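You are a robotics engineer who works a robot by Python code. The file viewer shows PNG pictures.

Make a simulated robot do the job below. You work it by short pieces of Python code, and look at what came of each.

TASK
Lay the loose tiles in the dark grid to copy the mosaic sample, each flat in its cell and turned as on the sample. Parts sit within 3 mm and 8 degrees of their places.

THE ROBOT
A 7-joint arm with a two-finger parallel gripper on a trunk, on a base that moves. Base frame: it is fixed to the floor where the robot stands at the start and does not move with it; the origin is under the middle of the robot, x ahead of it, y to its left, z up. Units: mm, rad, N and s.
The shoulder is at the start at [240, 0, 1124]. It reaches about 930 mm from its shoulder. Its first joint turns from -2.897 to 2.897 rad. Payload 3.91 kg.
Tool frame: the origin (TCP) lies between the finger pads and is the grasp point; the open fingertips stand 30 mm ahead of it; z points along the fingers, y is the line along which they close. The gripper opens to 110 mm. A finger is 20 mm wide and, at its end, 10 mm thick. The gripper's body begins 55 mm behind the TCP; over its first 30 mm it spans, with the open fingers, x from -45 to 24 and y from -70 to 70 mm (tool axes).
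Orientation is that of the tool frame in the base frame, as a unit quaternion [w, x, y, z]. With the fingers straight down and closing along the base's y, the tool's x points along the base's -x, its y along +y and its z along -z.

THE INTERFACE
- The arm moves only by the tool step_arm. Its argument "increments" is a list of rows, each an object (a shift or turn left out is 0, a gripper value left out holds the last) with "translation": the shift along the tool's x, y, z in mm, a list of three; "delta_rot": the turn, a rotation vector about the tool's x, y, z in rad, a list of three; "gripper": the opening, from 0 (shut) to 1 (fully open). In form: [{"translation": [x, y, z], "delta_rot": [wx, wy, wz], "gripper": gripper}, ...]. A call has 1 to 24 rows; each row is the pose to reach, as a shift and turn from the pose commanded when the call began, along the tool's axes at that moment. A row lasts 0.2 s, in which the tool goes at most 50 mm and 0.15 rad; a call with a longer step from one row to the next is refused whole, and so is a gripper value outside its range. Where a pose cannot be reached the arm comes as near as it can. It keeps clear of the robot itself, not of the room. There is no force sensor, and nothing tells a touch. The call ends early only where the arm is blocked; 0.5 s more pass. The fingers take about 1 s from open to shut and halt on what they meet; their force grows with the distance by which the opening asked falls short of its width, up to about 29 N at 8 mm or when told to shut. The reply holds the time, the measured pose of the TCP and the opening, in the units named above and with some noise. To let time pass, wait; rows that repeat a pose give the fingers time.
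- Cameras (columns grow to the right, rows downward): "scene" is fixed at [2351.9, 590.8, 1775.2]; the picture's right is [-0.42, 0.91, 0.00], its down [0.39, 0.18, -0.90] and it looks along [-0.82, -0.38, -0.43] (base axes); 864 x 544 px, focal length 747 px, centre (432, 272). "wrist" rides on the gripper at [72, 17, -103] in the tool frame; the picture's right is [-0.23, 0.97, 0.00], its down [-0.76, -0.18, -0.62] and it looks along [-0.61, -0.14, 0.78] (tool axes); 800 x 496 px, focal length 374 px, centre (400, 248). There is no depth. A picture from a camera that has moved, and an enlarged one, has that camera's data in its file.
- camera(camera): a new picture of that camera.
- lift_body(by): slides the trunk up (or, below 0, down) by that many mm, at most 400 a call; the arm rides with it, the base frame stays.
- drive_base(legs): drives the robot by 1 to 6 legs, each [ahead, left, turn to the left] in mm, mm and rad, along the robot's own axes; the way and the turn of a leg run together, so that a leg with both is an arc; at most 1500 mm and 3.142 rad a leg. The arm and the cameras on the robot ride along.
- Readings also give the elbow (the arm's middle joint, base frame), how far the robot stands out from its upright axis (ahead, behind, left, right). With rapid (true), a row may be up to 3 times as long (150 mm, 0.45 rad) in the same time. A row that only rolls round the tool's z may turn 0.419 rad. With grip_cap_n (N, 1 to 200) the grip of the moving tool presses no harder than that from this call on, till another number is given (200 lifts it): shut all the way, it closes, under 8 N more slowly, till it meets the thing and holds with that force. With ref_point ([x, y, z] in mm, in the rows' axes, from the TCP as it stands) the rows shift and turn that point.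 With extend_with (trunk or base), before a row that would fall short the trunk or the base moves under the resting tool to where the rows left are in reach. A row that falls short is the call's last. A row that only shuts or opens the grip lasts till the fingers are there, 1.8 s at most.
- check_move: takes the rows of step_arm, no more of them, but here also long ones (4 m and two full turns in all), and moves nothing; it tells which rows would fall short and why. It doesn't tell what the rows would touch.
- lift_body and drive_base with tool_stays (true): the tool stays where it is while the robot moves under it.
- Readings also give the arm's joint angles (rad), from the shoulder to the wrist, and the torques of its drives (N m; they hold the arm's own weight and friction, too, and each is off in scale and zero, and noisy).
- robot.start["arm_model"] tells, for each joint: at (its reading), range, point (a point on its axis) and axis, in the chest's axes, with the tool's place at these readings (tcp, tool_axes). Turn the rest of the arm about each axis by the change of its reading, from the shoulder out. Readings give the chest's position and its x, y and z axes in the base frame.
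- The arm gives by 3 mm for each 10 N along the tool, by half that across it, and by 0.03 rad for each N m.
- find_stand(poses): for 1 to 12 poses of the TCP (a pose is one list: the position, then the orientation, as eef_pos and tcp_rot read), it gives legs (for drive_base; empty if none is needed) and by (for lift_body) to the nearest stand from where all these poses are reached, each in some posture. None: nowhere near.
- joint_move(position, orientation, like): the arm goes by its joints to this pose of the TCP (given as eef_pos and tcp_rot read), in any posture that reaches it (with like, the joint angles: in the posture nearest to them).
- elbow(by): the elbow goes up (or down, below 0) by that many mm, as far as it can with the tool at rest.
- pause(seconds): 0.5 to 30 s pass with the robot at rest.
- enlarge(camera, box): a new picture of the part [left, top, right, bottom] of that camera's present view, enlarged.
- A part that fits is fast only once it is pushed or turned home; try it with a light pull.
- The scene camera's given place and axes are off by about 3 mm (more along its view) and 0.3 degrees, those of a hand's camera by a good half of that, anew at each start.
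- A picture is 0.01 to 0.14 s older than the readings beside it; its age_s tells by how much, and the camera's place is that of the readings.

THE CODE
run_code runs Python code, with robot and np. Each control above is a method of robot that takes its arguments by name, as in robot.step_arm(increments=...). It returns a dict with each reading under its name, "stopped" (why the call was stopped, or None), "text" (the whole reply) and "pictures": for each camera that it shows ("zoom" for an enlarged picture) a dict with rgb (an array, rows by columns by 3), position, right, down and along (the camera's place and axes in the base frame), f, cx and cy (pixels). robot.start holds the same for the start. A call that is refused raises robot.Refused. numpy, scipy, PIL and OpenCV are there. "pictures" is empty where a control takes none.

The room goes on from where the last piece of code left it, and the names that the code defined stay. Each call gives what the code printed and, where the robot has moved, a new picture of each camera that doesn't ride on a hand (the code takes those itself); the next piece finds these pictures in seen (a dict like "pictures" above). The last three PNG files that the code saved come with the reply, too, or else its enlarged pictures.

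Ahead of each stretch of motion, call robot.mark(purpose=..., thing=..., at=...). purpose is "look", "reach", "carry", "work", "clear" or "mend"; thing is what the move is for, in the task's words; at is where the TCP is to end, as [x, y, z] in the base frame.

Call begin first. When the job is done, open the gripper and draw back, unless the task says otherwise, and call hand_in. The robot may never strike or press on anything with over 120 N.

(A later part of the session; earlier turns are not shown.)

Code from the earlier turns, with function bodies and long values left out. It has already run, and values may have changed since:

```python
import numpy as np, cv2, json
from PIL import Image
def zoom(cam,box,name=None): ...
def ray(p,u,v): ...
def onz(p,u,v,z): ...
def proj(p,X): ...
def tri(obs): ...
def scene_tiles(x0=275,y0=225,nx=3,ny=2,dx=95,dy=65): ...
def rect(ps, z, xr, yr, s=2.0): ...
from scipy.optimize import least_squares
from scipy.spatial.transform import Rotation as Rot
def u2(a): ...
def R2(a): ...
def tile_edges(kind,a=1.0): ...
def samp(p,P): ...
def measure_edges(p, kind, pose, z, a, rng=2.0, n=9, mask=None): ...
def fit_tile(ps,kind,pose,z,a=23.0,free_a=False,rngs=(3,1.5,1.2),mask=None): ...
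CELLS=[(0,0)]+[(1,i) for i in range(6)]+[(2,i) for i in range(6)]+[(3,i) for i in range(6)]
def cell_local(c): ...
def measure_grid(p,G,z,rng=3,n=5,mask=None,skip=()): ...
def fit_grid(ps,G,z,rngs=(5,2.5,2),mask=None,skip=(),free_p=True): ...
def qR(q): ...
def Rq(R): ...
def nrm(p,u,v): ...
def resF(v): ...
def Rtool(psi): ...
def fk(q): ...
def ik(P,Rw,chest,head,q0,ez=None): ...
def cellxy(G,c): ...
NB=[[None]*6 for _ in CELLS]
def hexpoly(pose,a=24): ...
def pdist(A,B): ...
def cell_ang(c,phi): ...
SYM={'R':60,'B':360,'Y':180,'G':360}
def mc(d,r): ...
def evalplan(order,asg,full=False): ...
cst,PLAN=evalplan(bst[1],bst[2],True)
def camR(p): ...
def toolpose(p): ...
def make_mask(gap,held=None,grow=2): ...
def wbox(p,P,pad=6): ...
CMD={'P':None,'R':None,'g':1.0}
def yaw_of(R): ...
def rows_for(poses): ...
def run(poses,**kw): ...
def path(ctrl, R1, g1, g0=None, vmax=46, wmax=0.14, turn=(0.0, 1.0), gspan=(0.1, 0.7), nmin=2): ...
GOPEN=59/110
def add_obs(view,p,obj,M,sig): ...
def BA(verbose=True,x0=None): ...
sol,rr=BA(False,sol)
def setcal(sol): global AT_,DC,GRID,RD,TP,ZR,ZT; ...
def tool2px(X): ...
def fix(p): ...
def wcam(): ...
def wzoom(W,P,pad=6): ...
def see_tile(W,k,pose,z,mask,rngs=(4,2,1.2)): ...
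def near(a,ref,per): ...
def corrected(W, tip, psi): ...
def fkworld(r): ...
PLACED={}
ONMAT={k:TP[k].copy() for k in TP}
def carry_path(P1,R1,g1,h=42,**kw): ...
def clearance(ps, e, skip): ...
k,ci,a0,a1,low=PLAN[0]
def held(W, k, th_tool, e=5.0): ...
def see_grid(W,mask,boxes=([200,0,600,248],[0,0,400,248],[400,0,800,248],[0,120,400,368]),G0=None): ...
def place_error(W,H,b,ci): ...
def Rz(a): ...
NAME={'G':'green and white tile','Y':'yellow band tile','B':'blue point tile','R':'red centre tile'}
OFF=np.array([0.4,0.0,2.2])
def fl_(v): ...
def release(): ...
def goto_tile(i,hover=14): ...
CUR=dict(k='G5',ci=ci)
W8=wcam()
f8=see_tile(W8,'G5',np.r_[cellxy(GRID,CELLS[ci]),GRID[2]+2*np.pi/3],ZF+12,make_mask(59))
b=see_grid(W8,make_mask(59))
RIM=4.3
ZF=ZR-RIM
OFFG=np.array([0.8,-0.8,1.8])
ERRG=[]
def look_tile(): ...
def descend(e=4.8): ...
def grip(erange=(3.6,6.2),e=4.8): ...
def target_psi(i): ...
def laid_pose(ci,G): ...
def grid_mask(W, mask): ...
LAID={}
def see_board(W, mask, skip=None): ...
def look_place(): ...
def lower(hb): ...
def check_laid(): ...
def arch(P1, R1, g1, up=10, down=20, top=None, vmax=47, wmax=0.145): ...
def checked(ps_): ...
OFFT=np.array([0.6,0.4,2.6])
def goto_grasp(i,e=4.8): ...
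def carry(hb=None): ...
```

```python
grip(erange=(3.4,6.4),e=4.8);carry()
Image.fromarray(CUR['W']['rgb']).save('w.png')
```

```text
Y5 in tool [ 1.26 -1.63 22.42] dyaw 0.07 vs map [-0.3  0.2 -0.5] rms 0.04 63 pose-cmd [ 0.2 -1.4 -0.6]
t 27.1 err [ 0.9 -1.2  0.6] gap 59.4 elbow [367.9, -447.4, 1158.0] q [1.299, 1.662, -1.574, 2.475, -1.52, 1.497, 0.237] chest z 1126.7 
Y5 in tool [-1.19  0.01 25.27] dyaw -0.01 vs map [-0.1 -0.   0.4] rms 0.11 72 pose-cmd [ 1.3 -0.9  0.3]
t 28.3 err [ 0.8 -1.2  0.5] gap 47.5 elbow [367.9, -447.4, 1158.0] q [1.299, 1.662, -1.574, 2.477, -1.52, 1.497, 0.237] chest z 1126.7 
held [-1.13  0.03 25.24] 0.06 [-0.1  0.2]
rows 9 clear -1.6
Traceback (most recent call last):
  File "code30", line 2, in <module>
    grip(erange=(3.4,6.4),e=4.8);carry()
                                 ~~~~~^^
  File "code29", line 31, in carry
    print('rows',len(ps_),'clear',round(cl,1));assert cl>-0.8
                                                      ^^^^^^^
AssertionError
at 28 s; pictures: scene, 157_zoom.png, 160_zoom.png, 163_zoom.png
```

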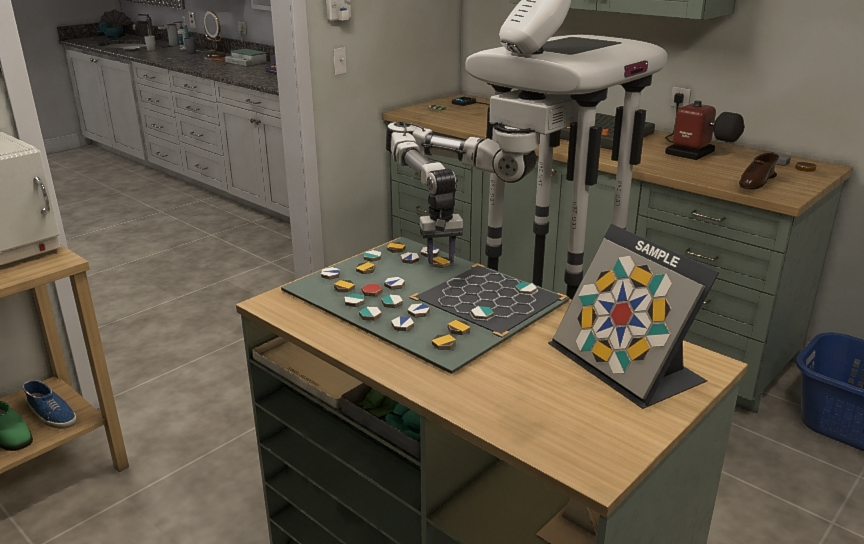

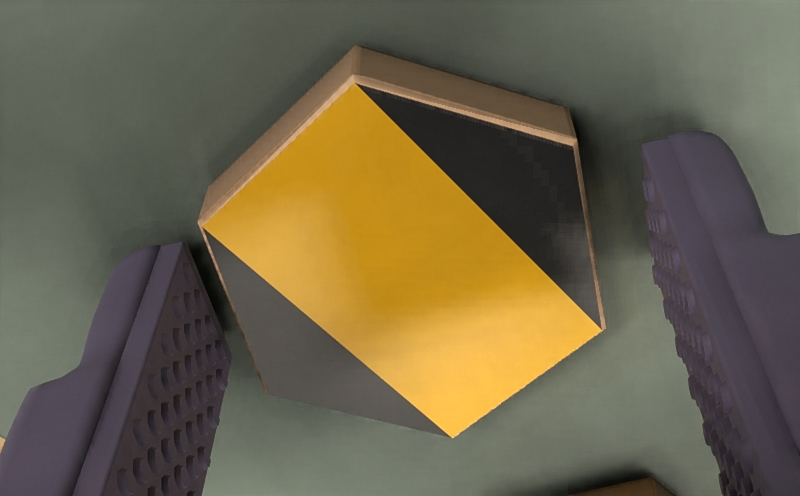

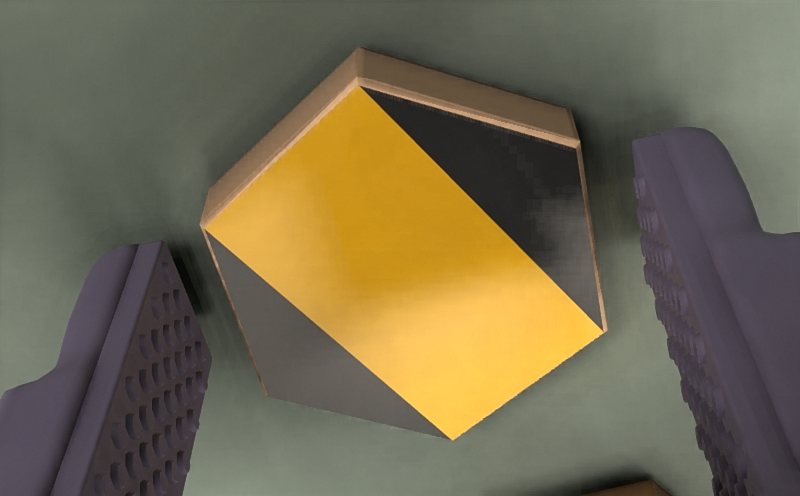

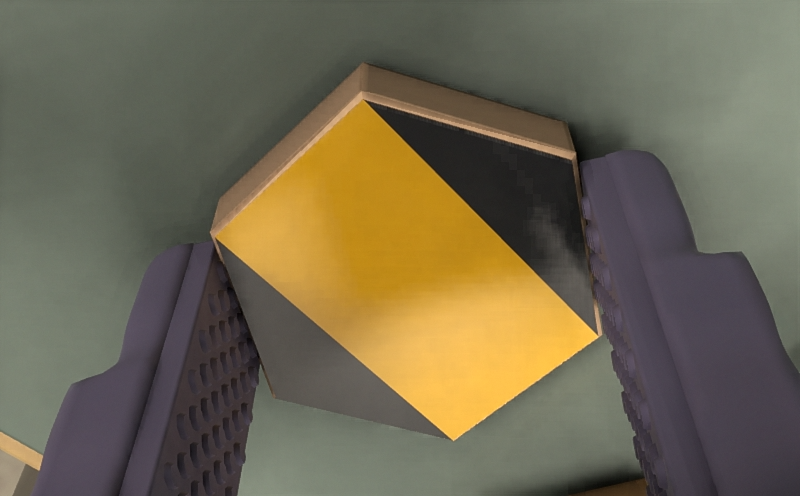

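```python
def clearance(ps,e,skip):
    c=CUR['H']['c'];Ps=np.array([CMD['P']+CMD['R']@c]+[p[0]+p[1]@c for p in ps])+OFFG;worst=1e9
    obs=[(v[:2],ZT) for k,v in ONMAT.items() if k!=skip]+[(cellxy(GRID,CELLS[c_]),ZF+12) for c_ in PLACED]
    for i in range(len(Ps)-1):
        for t in np.linspace(0,1,8):
            Q=Ps[i]+(Ps[i+1]-Ps[i])*t
            for xy,zt in obs:
                if Q[2]-12<zt+4: worst=min(worst,np.linalg.norm(Q[:2]-xy)-52)
    return worst
OFFT=np.array([0.6,-0.3,1.5])
def goto_tile(i,hover=4.5):
    k,ci,a0,a1,low=PLAN[i];t_=ONMAT[k];psi=near(t_[2]-np.pi/2,np.radians(a0),np.pi/3)
    P1=np.r_[t_[:2],ZT+30+hover];ps_=checked(arch(P1-OFFT,Rtool(psi),GOPEN,up=12,down=9))
    robot.mark(purpose='reach',thing=NAME[k[0]],at=fl_(P1-[0,0,hover+4.8]))
    print('rows',len(ps_));run(ps_);CUR.clear();CUR.update(k=k,ci=ci,i=i,low=low,psi=psi)
def descend(e=5.0):
    c,dy=look_tile();P,R=toolpose(CUR['W']['raw'])
    d=CUR['f']['xyz']+[0,0,30-e]-P;Pn=CMD['P']+d;Rn=Rz(dy if abs(dy)>0.006 else 0)@CMD['R']
    run([(Pn-[0,0,0.35*d[2]],Rn,GOPEN),(Pn,Rn,GOPEN)])
def setdown():
    if CUR['d'][2]<-11: lower(6.3)
    lower(0.2)
    assert CUR['d'][2]>-2.2
carry(15);setdown();release();check_laid()
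goto_tile(3);look_tile();Image.fromarray(CUR['W']['rgb']).save('w.png')
```

```text
rows 9 clear -0.0
t 30.6 err [0.1 0.4 2.9] gap 47.6 elbow [609.5, -323.6, 1194.2] q [0.524, 1.756, -1.569, 2.314, -1.436, 1.447, 0.74] chest z 1128.4 
  to go [ -0.58  -0.96 -15.41] -0.06 | held [-1.1   0.03 25.2 ] [-0.2 -0. ] | grid [1.5 0.6] -0.6 169 1 0.07
t 31.5 err [-0.  -2.   2.5] gap 47.6 elbow [607.6, -326.8, 1189.1] q [0.527, 1.745, -1.595, 2.321, -1.461, 1.435, 0.742] chest z 1128.4 
  to go [ 0.57  1.37 -5.09] -0.05 | held [-1.1   0.04 25.2 ] [-0.2  0. ] | grid [2.  0.4] -0.8 145 1 0.04
t 32.4 err [ 0.8 -1.6  2. ] gap 47.6 elbow [611.4, -324.4, 1186.9] q [0.52, 1.742, -1.607, 2.318, -1.473, 1.429, 0.745] chest z 1128.4 
  to go [-0.01 -0.18 -0.89] -0.01 | held [-1.11  0.03 25.21] [-0.1  0. ] | grid [1.3 0.2] 0.9 140 1 0.04
t 33.1 err [ 0.  -1.   1.9] gap 59.3 elbow [609.4, -325.5, 1189.9] q [0.522, 1.742, -1.607, 2.32, -1.473, 1.429, 0.747] chest z 1128.4 
LAID Y5 (2, 2) [-0.4   0.13  0.02] -0.16 rms 0.2 72
rows 11
t 35.7 err [-1.1 -1.8  0.3] gap 59.3 elbow [478.5, -421.4, 1174.2] q [0.979, 1.712, -1.634, 1.874, -1.457, 1.471, 0.443] chest z 1124.4 
B3 in tool [ 0.81 -0.59 31.91] dyaw 0.05 vs map [ 1.  -1.2 -0. ] rms 0.05 72 pose-cmd [ 0.9 -2.1 -1.1]
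at 36 s; pictures: scene, t1.png, w.png
```

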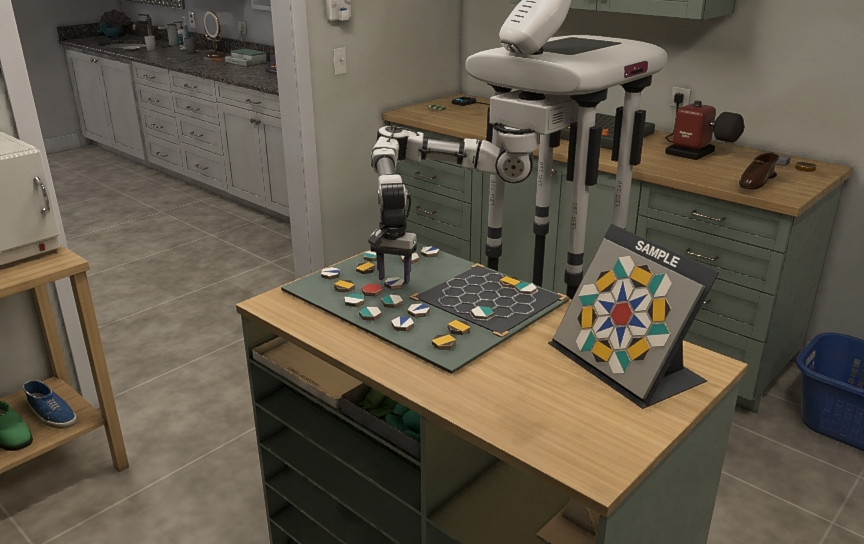

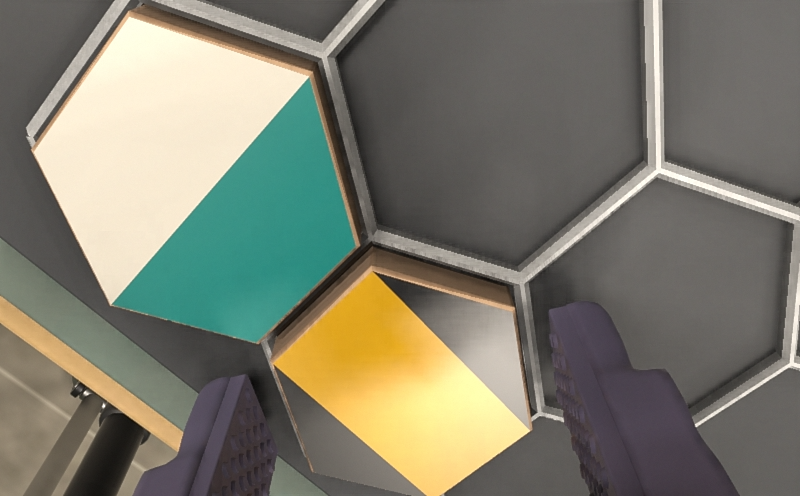

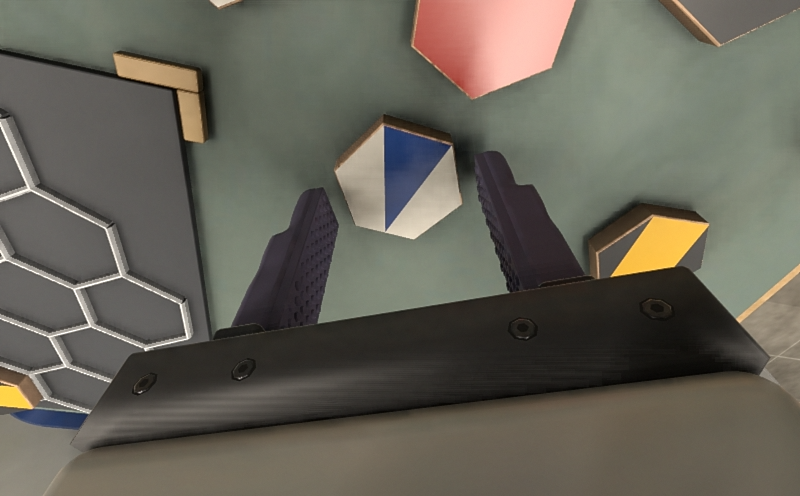

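```python
def carry(hb=8.5):
    i=CUR['i'];k,ci,a0,a1,low=PLAN[i];H=CUR['H'];R1=Rtool(target_psi(i)-H['dyaw'])
    ax=int(round((np.degrees(yaw_of(R1)+np.pi/2-GRID[2]))/60))%3
    if low: assert NB[ci][ax] not in PLACED and NB[ci][ax+3] not in PLACED
    P1=np.r_[cellxy(GRID,CELLS[ci]),ZF+hb]-R1@(H['c']+[0,0,12])
    ps_=checked(arch(P1-OFFG,R1,0.0,up=16,down=27-hb,top=P1[2]-OFFG[2]-hb+42));cl=clearance(ps_,30-H['c'][2],k)
    print('rows',len(ps_),'clear',round(cl,1));assert cl>-0.8
    robot.mark(purpose='carry',thing=NAME[k[0]],at=fl_(P1-[0,0,hb]))
    r=run(ps_);ONMAT.pop(k);assert 46<r['finger_gap']<48.6
    d,dy=look_place();ERRG.append(np.r_[d[:2],d[2]+hb]);return d,dy
def setdown():
    if np.linalg.norm(CUR['d'][:2])>2.0 and CUR['d'][2]<-6.5: lower(6.0)
    lower(0.2)
    assert CUR['d'][2]>-2.2
OFFT=np.array([0.6,-0.8,0.5]);OFFG=np.array([0.6,-0.6,1.8])
def one(nxt=True):
    descend();grip(erange=(3.4,6.4));carry();setdown();release();check_laid()
    if nxt: goto_tile(CUR['i']+1)
one();look_tile();Image.fromarray(CUR['W']['rgb']).save('w.png')
```

```text
B3 in tool [ 0.81 -0.59 31.91] dyaw 0.05 vs map [ 1.  -1.2 -0. ] rms 0.05 72 pose-cmd [ 0.9 -2.1 -1.1]
t 36.4 err [-0.4 -1.2  0.3] gap 59.3 elbow [480.2, -420.8, 1168.9] q [0.974, 1.705, -1.644, 1.871, -1.466, 1.464, 0.445] chest z 1124.4 
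B3 in tool [-0.85 -0.03 26.71] dyaw 0.03 vs map [ 0.8 -0.4 -0.4] rms 0.03 72 pose-cmd [ 1.4 -1.1  0.2]
t 36.7 err [ 0.6 -2.   1.5] gap 59.3 elbow [478.8, -422.1, 1167.3] q [0.974, 1.705, -1.646, 1.873, -1.468, 1.463, 0.445] chest z 1124.4 
B3 in tool [-0.75 -0.06 25.59] dyaw 0.02 vs map [ 0.3 -0.5  0.3] rms 0.09 72 pose-cmd [ 1.6 -1.   1.3]
t 38.1 err [-0.7 -0.6  2.1] gap 47.6 elbow [478.8, -422.1, 1167.3] q [0.974, 1.705, -1.646, 1.874, -1.468, 1.463, 0.449] chest z 1124.4 
held [-0.36 -0.03 25.46] 0.01 [-0.2  0.4]
rows 11 clear -0.0
t 40.9 err [ 0.6 -0.   2.6] gap 47.6 elbow [619.9, -299.5, 1213.8] q [0.454, 1.822, -1.648, 2.149, -1.395, 1.374, 1.665] chest z 1124.9 
  to go [ 0.43  0.76 -8.11] -0.46 | held [-0.31 -0.02 25.44] [-0.1  0.3] | grid [1.1 0.7] -0.3 225 2 0.04
t 41.9 err [ 0.5 -1.4  2. ] gap 47.6 elbow [620.6, -297.9, 1209.6] q [0.449, 1.813, -1.665, 2.147, -1.412, 1.363, 1.676] chest z 1124.9 
  to go [-0.35  0.55 -0.2 ] 0.03 | held [-0.29 -0.02 25.39] [-0.2  0.3] | grid [1.3 0.4] -0.1 218 2 0.04
t 42.6 err [ 0.6 -1.4  2. ] gap 59.4 elbow [625.0, -299.6, 1208.2] q [0.447, 1.813, -1.665, 2.147, -1.412, 1.363, 1.676] chest z 1124.9 
LAID B3 (1, 2) [ 0.36 -0.47  0.03] -0.04 rms 0.02 72
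rows 12
t 45.3 err [ 1.7 -0.7  0.9] gap 59.4 elbow [267.0, -441.1, 1170.4] q [1.583, 1.705, -1.538, 2.524, -1.466, 1.485, 0.461] chest z 1121.6 
B6 in tool [-1.72 -0.23 34.08] dyaw 0.21 vs map [ 0.3 -0.2  0.6] rms 0.04 72 pose-cmd [ 2.7 -0.8  0.7]
at 45 s; pictures: scene, t1.png, w.png
```

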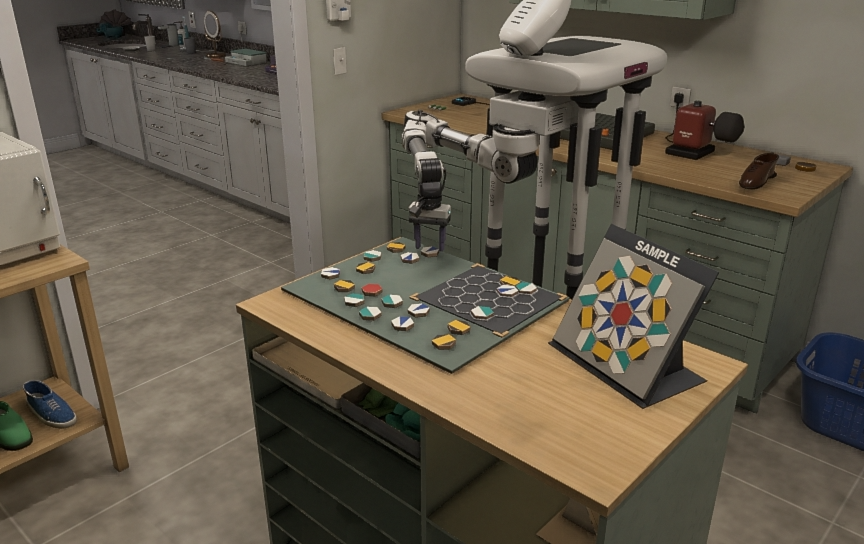

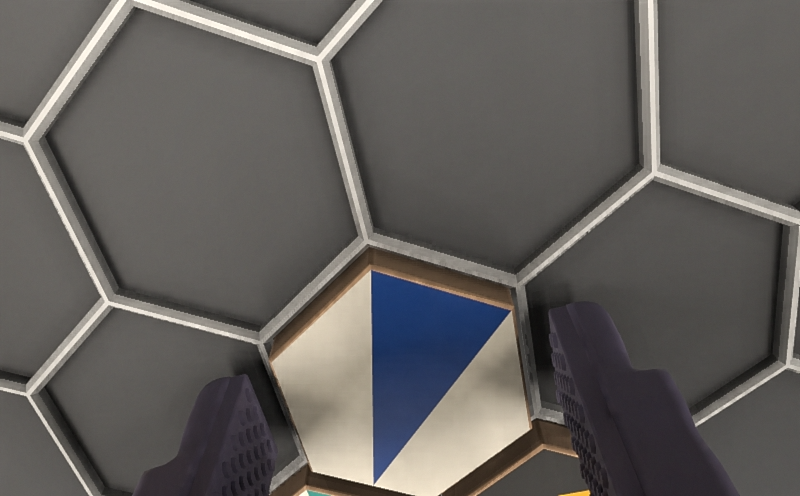

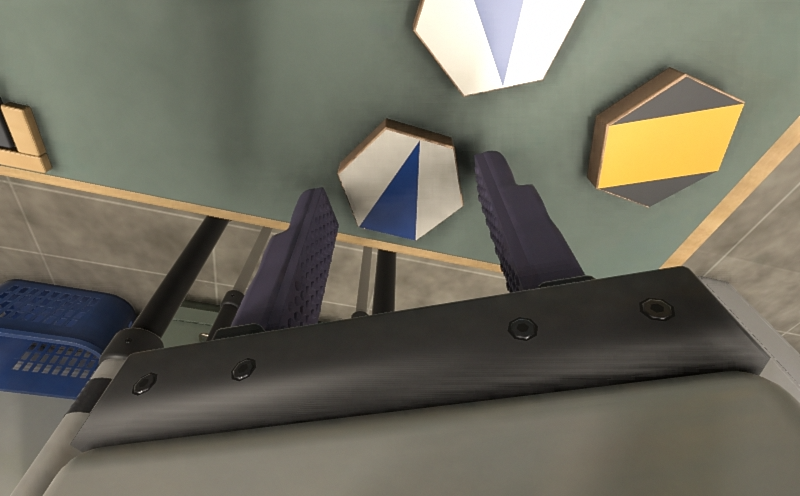

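```python
def one(nxt=True):
    descend(5.7);grip(erange=(3.3,6.6));carry();setdown();release();check_laid()
    if nxt: goto_tile(CUR['i']+1)
one();one();look_tile();Image.fromarray(CUR['W']['rgb']).save('w.png')
```

```text
B6 in tool [-1.72 -0.23 34.08] dyaw 0.21 vs map [ 0.3 -0.2  0.6] rms 0.04 72 pose-cmd [ 2.7 -0.8  0.7]
t 46.2 err [ 0.5 -0.6  0.3] gap 59.4 elbow [260.0, -439.6, 1166.7] q [1.592, 1.696, -1.567, 2.532, -1.497, 1.475, 0.461] chest z 1121.6 
B6 in tool [ 1.88 -0.51 24.89] dyaw 0.34 vs map [-0.5 -0.1 -1.1] rms 0.06 72 pose-cmd [ 0.2 -1.4 -0.5]
t 47.5 err [ 0.5 -0.5  0.2] gap 47.5 elbow [260.0, -439.6, 1166.7] q [1.592, 1.696, -1.567, 2.532, -1.497, 1.475, 0.461] chest z 1121.5 
held [ 1.6  -0.01 25.08] 0.08 [0.  0.4]
rows 12 clear -0.0
t 50.4 err [ 1.8 -0.9  2.2] gap 47.3 elbow [631.4, -297.4, 1182.4] q [0.431, 1.731, -1.63, 1.885, -1.436, 1.466, 0.4] chest z 1123.8 
  to go [-1.34 -0.69 -7.69] 0.05 | held [ 1.63 -0.02 24.97] [-0.   0.5] | grid [2.  0.2] -0.2 180 2 0.04
t 51.2 err [ 0.9 -0.1  3.2] gap 47.3 elbow [626.7, -301.6, 1175.8] q [0.438, 1.726, -1.639, 1.897, -1.449, 1.457, 0.407] chest z 1123.9 
  to go [ 0.88  0.55 -1.91] 0.04 | held [ 1.64 -0.01 24.95] [-0.   0.4] | grid [ 2.4 -0.8] -0.0 169 2 0.04
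t 52.2 err [-0.8 -0.4  2.4] gap 59.3 elbow [629.4, -302.8, 1173.2] q [0.44, 1.724, -1.642, 1.901, -1.452, 1.454, 0.408] chest z 1123.8 
LAID B6 (1, 0) [-0.26 -0.2   0.05] -0.26 rms 0.02 72
rows 12
t 54.9 err [-1.1 -1.9 -0.7] gap 59.3 elbow [567.5, -367.6, 1155.9] q [0.684, 1.662, -1.653, 1.276, -1.461, 1.52, -0.339] chest z 1125.9 
G2 in tool [ 1.39 -1.39 32.77] dyaw 0.1 vs map [ 0.1 -0.5  0.6] rms 0.08 63 pose-cmd [ 0.3 -3.2 -0.6]
t 55.7 err [ 0.1 -0.5  1.2] gap 59.3 elbow [571.0, -365.9, 1153.3] q [0.679, 1.653, -1.66, 1.278, -1.468, 1.51, -0.332] chest z 1125.9 
G2 in tool [-1.62  0.63 26.09] dyaw 0.15 vs map [-0.1 -1.   0.6] rms 0.08 63 pose-cmd [ 1.  -2.2  1.1]
t 56.9 err [ 0.2 -0.4  1.1] gap 47.6 elbow [571.0, -365.9, 1153.3] q [0.679, 1.653, -1.66, 1.278, -1.468, 1.51, -0.332] chest z 1125.9 
held [-1.8   0.04 25.9 ] 0.13 [0.1 0.3]
rows 14 clear 15.3
t 60.2 err [-0.9 -1.9  1.9] gap 47.4 elbow [666.1, -239.6, 1180.4] q [0.23, 1.744, -1.637, 1.857, -1.421, 1.457, 0.567] chest z 1123.0 
  to go [ 1.7   0.95 -7.72] -0.14 | held [-1.73  0.02 25.82] [-0.1  0.2] | grid [0.7 0.3] 1.3 90 2 0.18
t 61.0 err [-1.6 -1.7  1.8] gap 47.4 elbow [670.4, -236.1, 1180.5] q [0.225, 1.735, -1.651, 1.852, -1.433, 1.449, 0.567] chest z 1123.0 
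  to go [ 0.04  0.24 -0.14] -0.11 | held [-1.72  0.02 25.81] [-0.1  0.3] | grid [1.4 0.5] 1.1 60 2 0.03
t 61.7 err [-1.7 -1.7  1.8] gap 59.6 elbow [666.5, -239.1, 1177.7] q [0.225, 1.735, -1.651, 1.852, -1.433, 1.449, 0.567] chest z 1123.0 
LAID G2 (3, 1) [-0.22 -0.27 -0.06] 0.08 rms 0.03 63
rows 12
t 64.5 err [ 0.2 -1.1  1.8] gap 59.6 elbow [619.9, -318.5, 1157.9] q [0.487, 1.67, -1.66, 1.143, -1.442, 1.529, -0.517] chest z 1123.0 
G1 in tool [-0.6   0.1  36.11] dyaw -0.21 vs map [ 0.   0.1 -0.2] rms 0.06 63 pose-cmd [ 0.8 -0.3  1.9]
at 65 s; pictures: scene, t1.png, w.png
```

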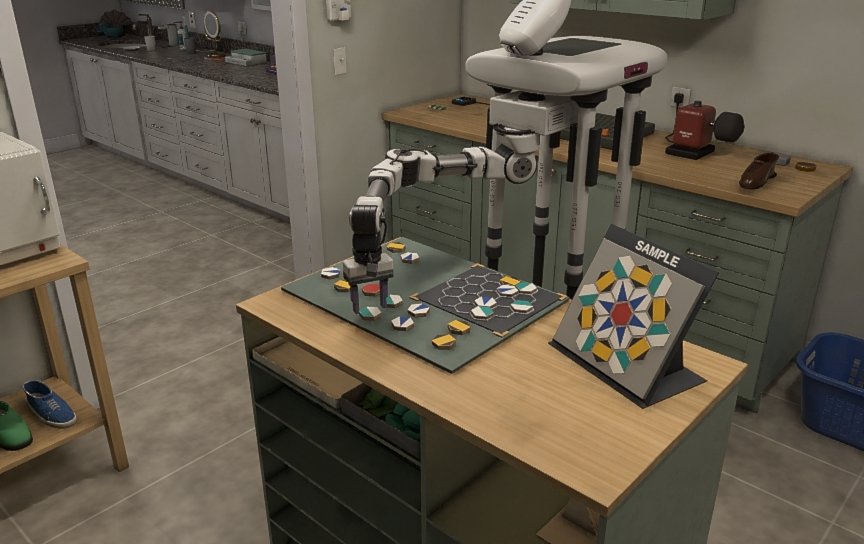

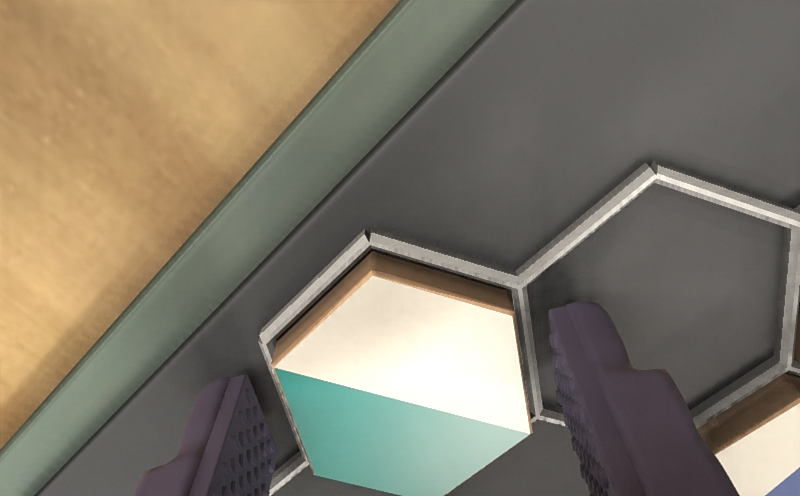

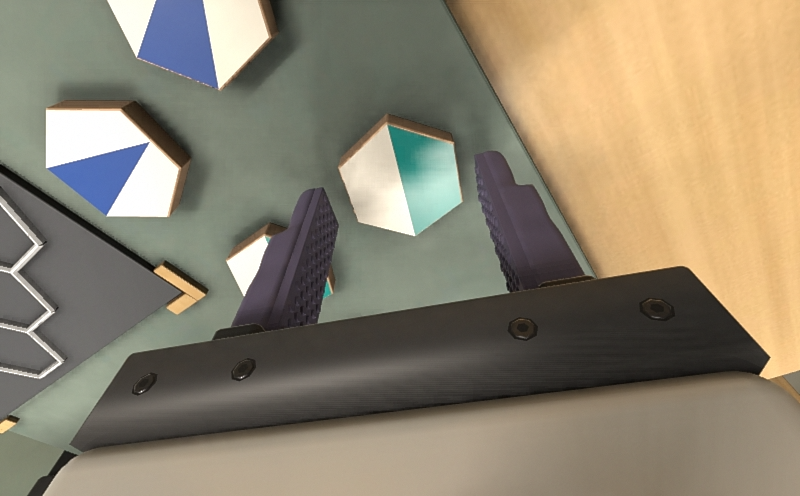

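```python
def descend(e=5.0):
    c,dy=look_tile();P,R=toolpose(CUR['W']['raw'])
    d=CUR['f']['xyz']+[0,0,30-e]-P;d[:2]*=0.55;Pn=CMD['P']+d;Rn=Rz(dy if abs(dy)>0.006 else 0)@CMD['R']
    run([(Pn-[0,0,0.35*d[2]],Rn,GOPEN),(Pn,Rn,GOPEN)])
def lower(hb,gain=0.7):
    d,dy=CUR['d']*[gain,gain,1],CUR['dyp'];Pn=CMD['P']+d+[0,0,hb];Rn=Rz(dy if abs(dy)>0.006 else 0)@CMD['R'];dz=CMD['P'][2]-Pn[2]
    run([(Pn+[0,0,0.7*dz],Rn,0.0),(Pn+[0,0,0.25*dz],Rn,0.0),(Pn,Rn,0.0)]);return look_place()
def setdown():
    if np.linalg.norm(CUR['d'][:2])>2.3 and CUR['d'][2]<-6.5: lower(6.0)
    lower(0.0)
    assert CUR['d'][2]>-2.3
def board_pic(name='t2'): return zoom('scene',[425,255,555,337],name)
one();one();look_tile();Image.fromarray(CUR['W']['rgb']).save('w.png');board_pic()
```

```text
G1 in tool [-0.59  0.11 36.1 ] dyaw -0.2 vs map [ 0.   0.1 -0.2] rms 0.06 63 pose-cmd [ 0.8 -0.3  1.9]
t 65.3 err [ 0.2 -2.5  1.6] gap 59.6 elbow [620.4, -317.9, 1150.0] q [0.492, 1.653, -1.67, 1.152, -1.454, 1.51, -0.513] chest z 1123.0 
G1 in tool [ 0.57  0.73 22.72] dyaw -0.21 vs map [1.  0.8 0.6] rms 0.05 63 pose-cmd [0.7 0.2 1.2]
t 66.0 err [-0.2 -0.1  0.7] gap 59.6 elbow [619.7, -317.3, 1153.9] q [0.487, 1.656, -1.669, 1.145, -1.45, 1.515, -0.515] chest z 1123.0 
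G1 in tool [-0.51 -0.08 25.29] dyaw -0.17 vs map [-0.  -0.   0.2] rms 0.04 63 pose-cmd [ 0.  -0.3  0.8]
t 67.1 err [-0.1 -0.1  0.7] gap 47.3 elbow [619.7, -317.3, 1153.9] q [0.487, 1.655, -1.669, 1.145, -1.45, 1.515, -0.515] chest z 1123.0 
held [-0.44  0.05 25.05] -0.11 [ 0.1 -0. ]
rows 11 clear 28.6
t 69.8 err [-0.2 -1.1  4. ] gap 47.3 elbow [527.1, -398.5, 1167.9] q [0.834, 1.7, -1.56, 2.21, -1.463, 1.503, -0.717] chest z 1123.0 
  to go [ 1.28  0.29 -9.71] 0.2 | held [-0.41  0.05 24.99] [0.1 0.2] | grid [0.6 0.6] 0.1 159 0 0.22
t 70.6 err [-0.8 -0.6  4.3] gap 47.3 elbow [526.7, -397.2, 1167.8] q [0.833, 1.689, -1.583, 2.21, -1.487, 1.491, -0.716] chest z 1123.1 
  to go [ 0.48  0.21 -0.3 ] 0.12 | held [-0.45  0.05 25.03] [0.  0.2] | grid [0.9 0.4] 0.2 147 0 0.03
t 71.5 err [-2.4 -1.3  2.4] gap 59.6 elbow [528.4, -396.1, 1165.1] q [0.833, 1.688, -1.585, 2.21, -1.489, 1.489, -0.724] chest z 1123.0 
LAID G1 (3, 4) [-0.45 -0.15  0.14] 0.33 rms 0.02 63
rows 9
t 73.8 err [-0.6  1.9  2. ] gap 59.6 elbow [312.6, -448.1, 1155.8] q [1.449, 1.641, -1.55, 2.313, -1.504, 1.539, -1.161] chest z 1127.4 
B5 in tool [-1.67 -0.97 34.78] dyaw -0.17 vs map [-0.3 -0.2 -0.9] rms 0.1 72 pose-cmd [ 1.   0.7 -0.1]
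t 74.6 err [ 1.3 -0.9  0.5] gap 59.6 elbow [314.1, -449.7, 1148.7] q [1.45, 1.63, -1.58, 2.311, -1.532, 1.525, -1.164] chest z 1127.4 
B5 in tool [-0.16 -0.54 24.21] dyaw -0.26 vs map [-0.  -0.4 -1. ] rms 0.06 72 pose-cmd [ 1.5  0.  -0.4]
t 75.7 err [ 1.1 -0.8  0.5] gap 47.4 elbow [310.2, -449.7, 1148.4] q [1.45, 1.63, -1.58, 2.311, -1.532, 1.525, -1.157] chest z 1127.4 
held [-0.28 -0.04 24.1 ] -0.04 [ 0.3 -0.5]
rows 11 clear -0.0
t 78.4 err [-0.1 -1.7  0.9] gap 47.6 elbow [582.1, -348.6, 1178.9] q [0.618, 1.723, -1.587, 2.246, -1.464, 1.464, -0.473] chest z 1124.9 
  to go [ 0.15  0.8  -6.43] -0.18 | held [-0.25 -0.01 24.02] [ 0.3 -0.4] | grid [1.4 1.3] 0.9 83 3 0.05
t 79.3 err [ 0.7 -0.5  0.5] gap 47.6 elbow [589.4, -349.6, 1175.3] q [0.613, 1.716, -1.602, 2.244, -1.48, 1.456, -0.471] chest z 1125.0 
  to go [-0.45 -0.4  -0.2 ] -0.17 | held [-0.25 -0.01 24.02] [ 0.2 -0.5] | grid [-0.1  0.2] 0.1 79 3 0.05
t 80.0 err [ 0.7 -0.5  0.4] gap 59.3 elbow [589.4, -349.6, 1175.3] q [0.613, 1.716, -1.602, 2.244, -1.478, 1.456, -0.471] chest z 1124.9 
LAID B5 (1, 3) [0.42 0.38 0.12] 0.22 rms 0.02 72
rows 11
t 82.7 err [-2.4 -1.9  1.8] gap 59.3 elbow [694.2, -171.3, 1145.9] q [0.03, 1.639, -1.649, 0.902, -1.471, 1.552, -1.482] chest z 1124.9 
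Y1 in tool [-1.47  0.59 34.81] dyaw 0.08 vs map [ 0.  -1.  -0.2] rms 0.1 72 pose-cmd [-0.7 -0.7  0.6]
at 83 s; pictures: scene, t1.png, w.png, t2.png
```

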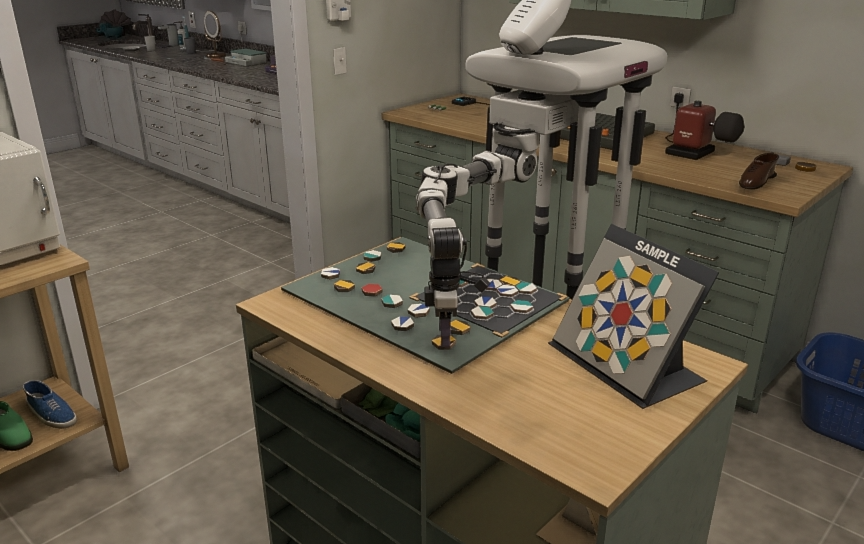

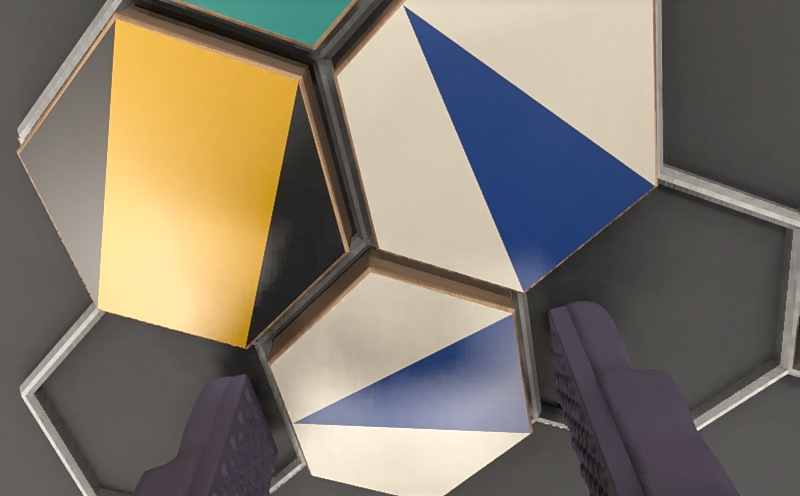

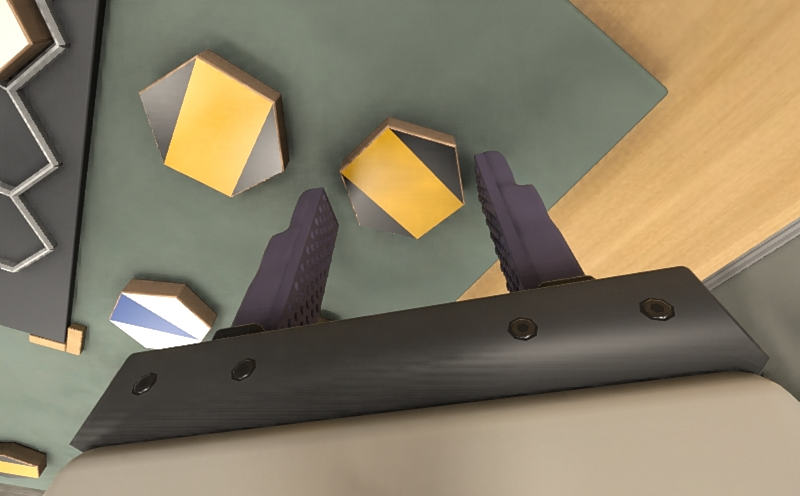

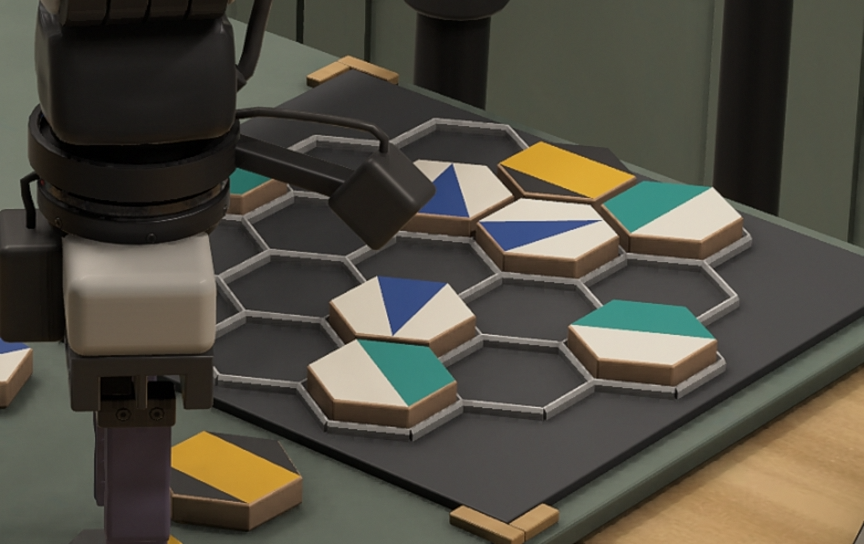

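```python
def descend(e=4.9):
    c,dy=look_tile();P,R=toolpose(CUR['W']['raw'])
    d=CUR['f']['xyz']+[0,0,30-e]-P;d[:2]*=0.55;d[2]+=0.55*(c[2]-34.6);Pn=CMD['P']+d;Rn=Rz(dy if abs(dy)>0.006 else 0)@CMD['R']
    run([(Pn-[0,0,0.35*d[2]],Rn,GOPEN),(Pn,Rn,GOPEN)])
def one(nxt=True):
    descend(4.9);grip(erange=(3.3,6.6));carry();setdown();release();check_laid()
    if nxt: goto_tile(CUR['i']+1)
one();one();look_tile();Image.fromarray(CUR['W']['rgb']).save('w.png');board_pic()
```

```text
Y1 in tool [-1.47  0.59 34.81] dyaw 0.08 vs map [ 0.  -1.  -0.2] rms 0.1 72 pose-cmd [-0.7 -0.7  0.6]
t 83.3 err [-1.  -1.4  0.6] gap 59.3 elbow [695.8, -171.6, 1141.4] q [0.028, 1.627, -1.656, 0.897, -1.478, 1.539, -1.487] chest z 1124.9 
Y1 in tool [-0.26 -0.08 25.81] dyaw 0.1 vs map [-0.3 -0.6  0.2] rms 0.07 72 pose-cmd [-0.5 -0.4  1.6]
t 84.7 err [-1.  -1.6  0.6] gap 47.3 elbow [694.7, -173.4, 1142.1] q [0.028, 1.627, -1.656, 0.897, -1.478, 1.539, -1.487] chest z 1124.9 
held [-0.19 -0.02 25.96] 0.22 [-0.1  0.6]
rows 9 clear -0.0
t 87.0 err [ 0.4 -0.8  1.6] gap 47.3 elbow [660.3, -258.9, 1167.5] q [0.288, 1.695, -1.621, 1.778, -1.457, 1.496, -0.609] chest z 1126.9 
  to go [-0.1  -1.14 -7.09] -0.22 | held [ 0.18 -0.05 25.48] [0.1 0.5] | grid [1.  0.9] 0.8 36 6 0.04
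Traceback (most recent call last):
  File "code35", line 9, in <module>
    one();one();look_tile();Image.fromarray(CUR['W']['rgb']).save('w.png');board_pic()
    ~~~^^
  File "code35", line 7, in one
    descend(4.9);grip(erange=(3.3,6.6));carry();setdown();release();check_laid()
                                        ~~~~~^^
  File "code32", line 11, in carry
    d,dy=look_place();ERRG.append(np.r_[d[:2],d[2]+hb]);return d,dy
         ~~~~~~~~~~^^
  File "code28", line 78, in look_place
    assert np.linalg.norm(H['c']-CUR['H']['c'])<1.5 and H['rms']<0.3
           ^^^^^^^^^^^^^^^^^^^^^^^^^^^^^^^^^^^^^^^^^^^^^^^^^^^^^^^^^
AssertionError
at 87 s; pictures: scene, 456_zoom.png, 457_zoom.png, 458_zoom.png
```

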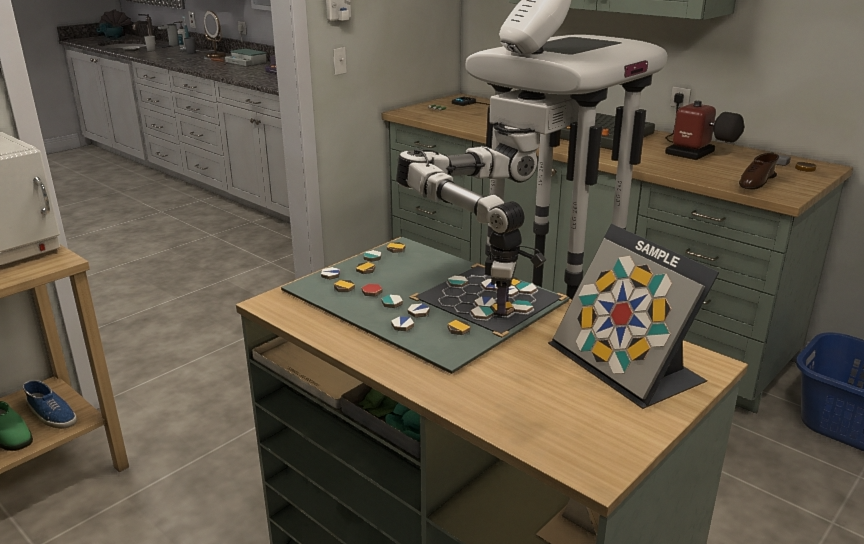

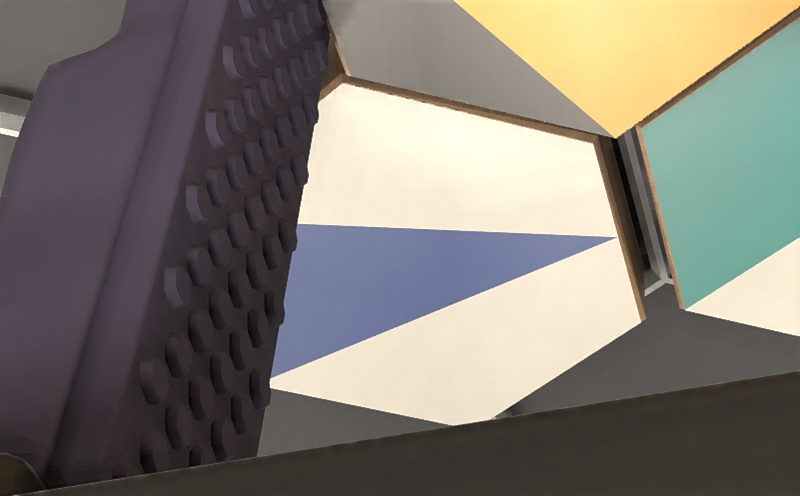

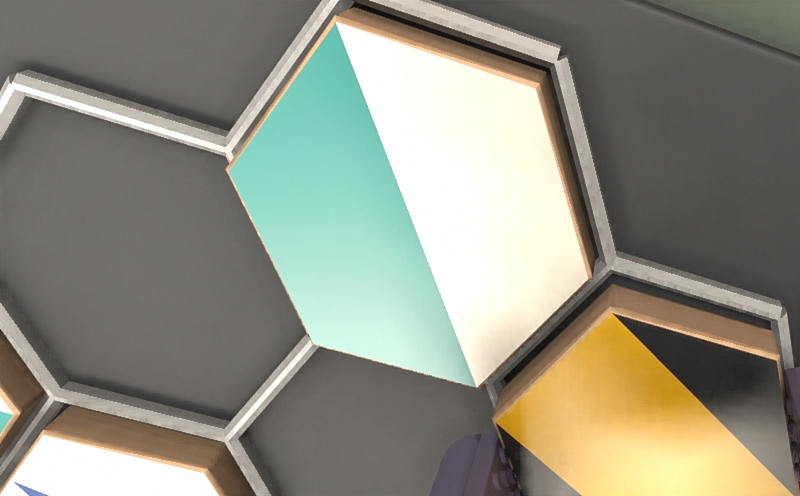

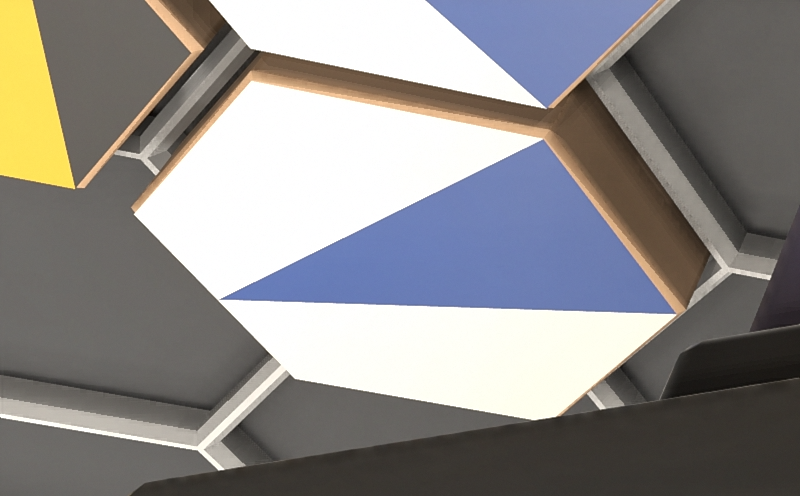

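```python
print(CUR['Hn']['rms'],CUR['Hn']['n']);Image.fromarray(CUR['Hn']['p']['rgb']).save('t3.png')
def look_place():
    W=wcam();H=held(W,CUR['k'],CUR['th_tool'],30-CUR['H']['c'][2]);b=see_board(W,make_mask(47.3,held=H['c']))
    P,R=toolpose(W['raw']);c=H['c'] if H['rms']<0.2 else (H['c']+CUR['H']['c'])/2;bot=P+R@(c+[0,0,12])
    d=np.r_[cellxy(b['G52'],CELLS[CUR['ci']]),b['z']-RIM]-bot;dy=near(b['G52'][2]-(yaw_of(R)+np.pi/2+H['dyaw']),0,np.pi/3)
    print('  to go',d.round(2),round(np.degrees(dy),2),'| held',H['c'].round(2),H['tilt'].round(1),round(H['rms'],2),'| grid',(cellxy(b['G52'],CELLS[CUR['ci']])-cellxy(GRID,CELLS[CUR['ci']])).round(1),round(b['z']-ZR,1),b['n'],b['nt'],round(b['rms'],2))
    CUR.update(W=W,Hn=H,b=b,d=d,dyp=dy)
    assert np.linalg.norm(H['c']-CUR['H']['c'])<1.5 and H['rms']<0.55
    return d,dy
look_place();setdown();release();check_laid();goto_tile(CUR['i']+1)
one();look_tile();board_pic()
```

```text
0.3479718557660745 54
  to go [-0.16 -0.96 -6.85] -0.22 | held [ 0.17 -0.05 25.48] [0.1 0.5] 0.35 | grid [1.  0.9] 0.8 36 6 0.04
t 87.8 err [ 0.7 -0.1  0.3] gap 47.3 elbow [659.8, -257.7, 1168.0] q [0.291, 1.686, -1.63, 1.782, -1.468, 1.489, -0.609] chest z 1126.9 
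  to go [ 0.03  0.52 -0.26] -0.17 | held [-0.02 -0.02 25.74] [0.  0.4] 0.05 | grid [-0.4  0.4] -0.7 35 6 0.05
t 88.6 err [0.7 0.  0.3] gap 59.6 elbow [659.8, -257.7, 1168.0] q [0.291, 1.686, -1.63, 1.782, -1.468, 1.487, -0.607] chest z 1126.9 
LAID Y1 (2, 0) [-0.06 -0.38  0.22] 0.13 rms 0.24 72
rows 7
t 90.5 err [ 0.5 -2.6  3.5] gap 59.6 elbow [666.5, -240.8, 1159.8] q [0.234, 1.667, -1.642, 1.344, -1.461, 1.522, -0.946] chest z 1126.9 
Y2 in tool [ 1.75 -1.78 36.17] dyaw 0.23 vs map [0.2 0.9 0.6] rms 0.11 72 pose-cmd [ 2.8 -1.4  2.7]
t 91.3 err [ 0.9 -1.6  2.9] gap 59.6 elbow [669.3, -241.3, 1153.0] q [0.236, 1.655, -1.653, 1.356, -1.471, 1.506, -0.935] chest z 1126.9 
Y2 in tool [-0.28  0.33 25.5 ] dyaw 0.33 vs map [-1.   0.4  0.1] rms 0.12 72 pose-cmd [ 0.3 -1.   1.8]
t 92.4 err [ 0.9 -1.6  2.8] gap 47.9 elbow [669.3, -241.3, 1153.0] q [0.236, 1.655, -1.655, 1.356, -1.471, 1.506, -0.934] chest z 1126.9 
held [-0.25  0.02 25.39] 0.13 [ 0.1 -0.3]
rows 7 clear -0.0
t 94.1 err [-0.6 -1.7  2.2] gap 47.4 elbow [624.5, -310.8, 1168.8] q [0.466, 1.7, -1.623, 1.778, -1.454, 1.497, -0.784] chest z 1126.9 
  to go [ 1.11  0.7  -8.06] -0.03 | held [-0.25  0.01 25.42] [ 0.  -0.3] 0.03 | grid [1.2 0.4] 0.3 90 5 0.03
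t 95.0 err [-0.9 -2.5  2.1] gap 47.4 elbow [623.5, -310.7, 1167.3] q [0.464, 1.691, -1.635, 1.778, -1.468, 1.487, -0.782] chest z 1126.9 
  to go [ 0.49  0.35 -0.16] -0.02 | held [-0.27  0.01 25.44] [ 0.  -0.2] 0.03 | grid [0.3 0.6] 0.1 77 5 0.03
t 95.8 err [-1.  -2.6  2.1] gap 59.5 elbow [623.5, -310.7, 1167.3] q [0.464, 1.691, -1.635, 1.778, -1.468, 1.487, -0.782] chest z 1126.9 
LAID Y2 (2, 5) [-0.43 -0.41 -0.01] 0.13 rms 0.2 72
rows 8
t 97.9 err [ 0.1 -1.4  2.3] gap 59.5 elbow [610.1, -331.1, 1169.8] q [0.536, 1.7, -1.66, 1.541, -1.438, 1.485, -0.457] chest z 1126.9 
B2 in tool [-0.42 -0.25 35.52] dyaw -0.14 vs map [ 0.2 -0.9  0.3] rms 0.03 72 pose-cmd [ 1.2 -1.4  1.8]
at 98 s; pictures: scene, t3.png, t1.png, t2.png
```

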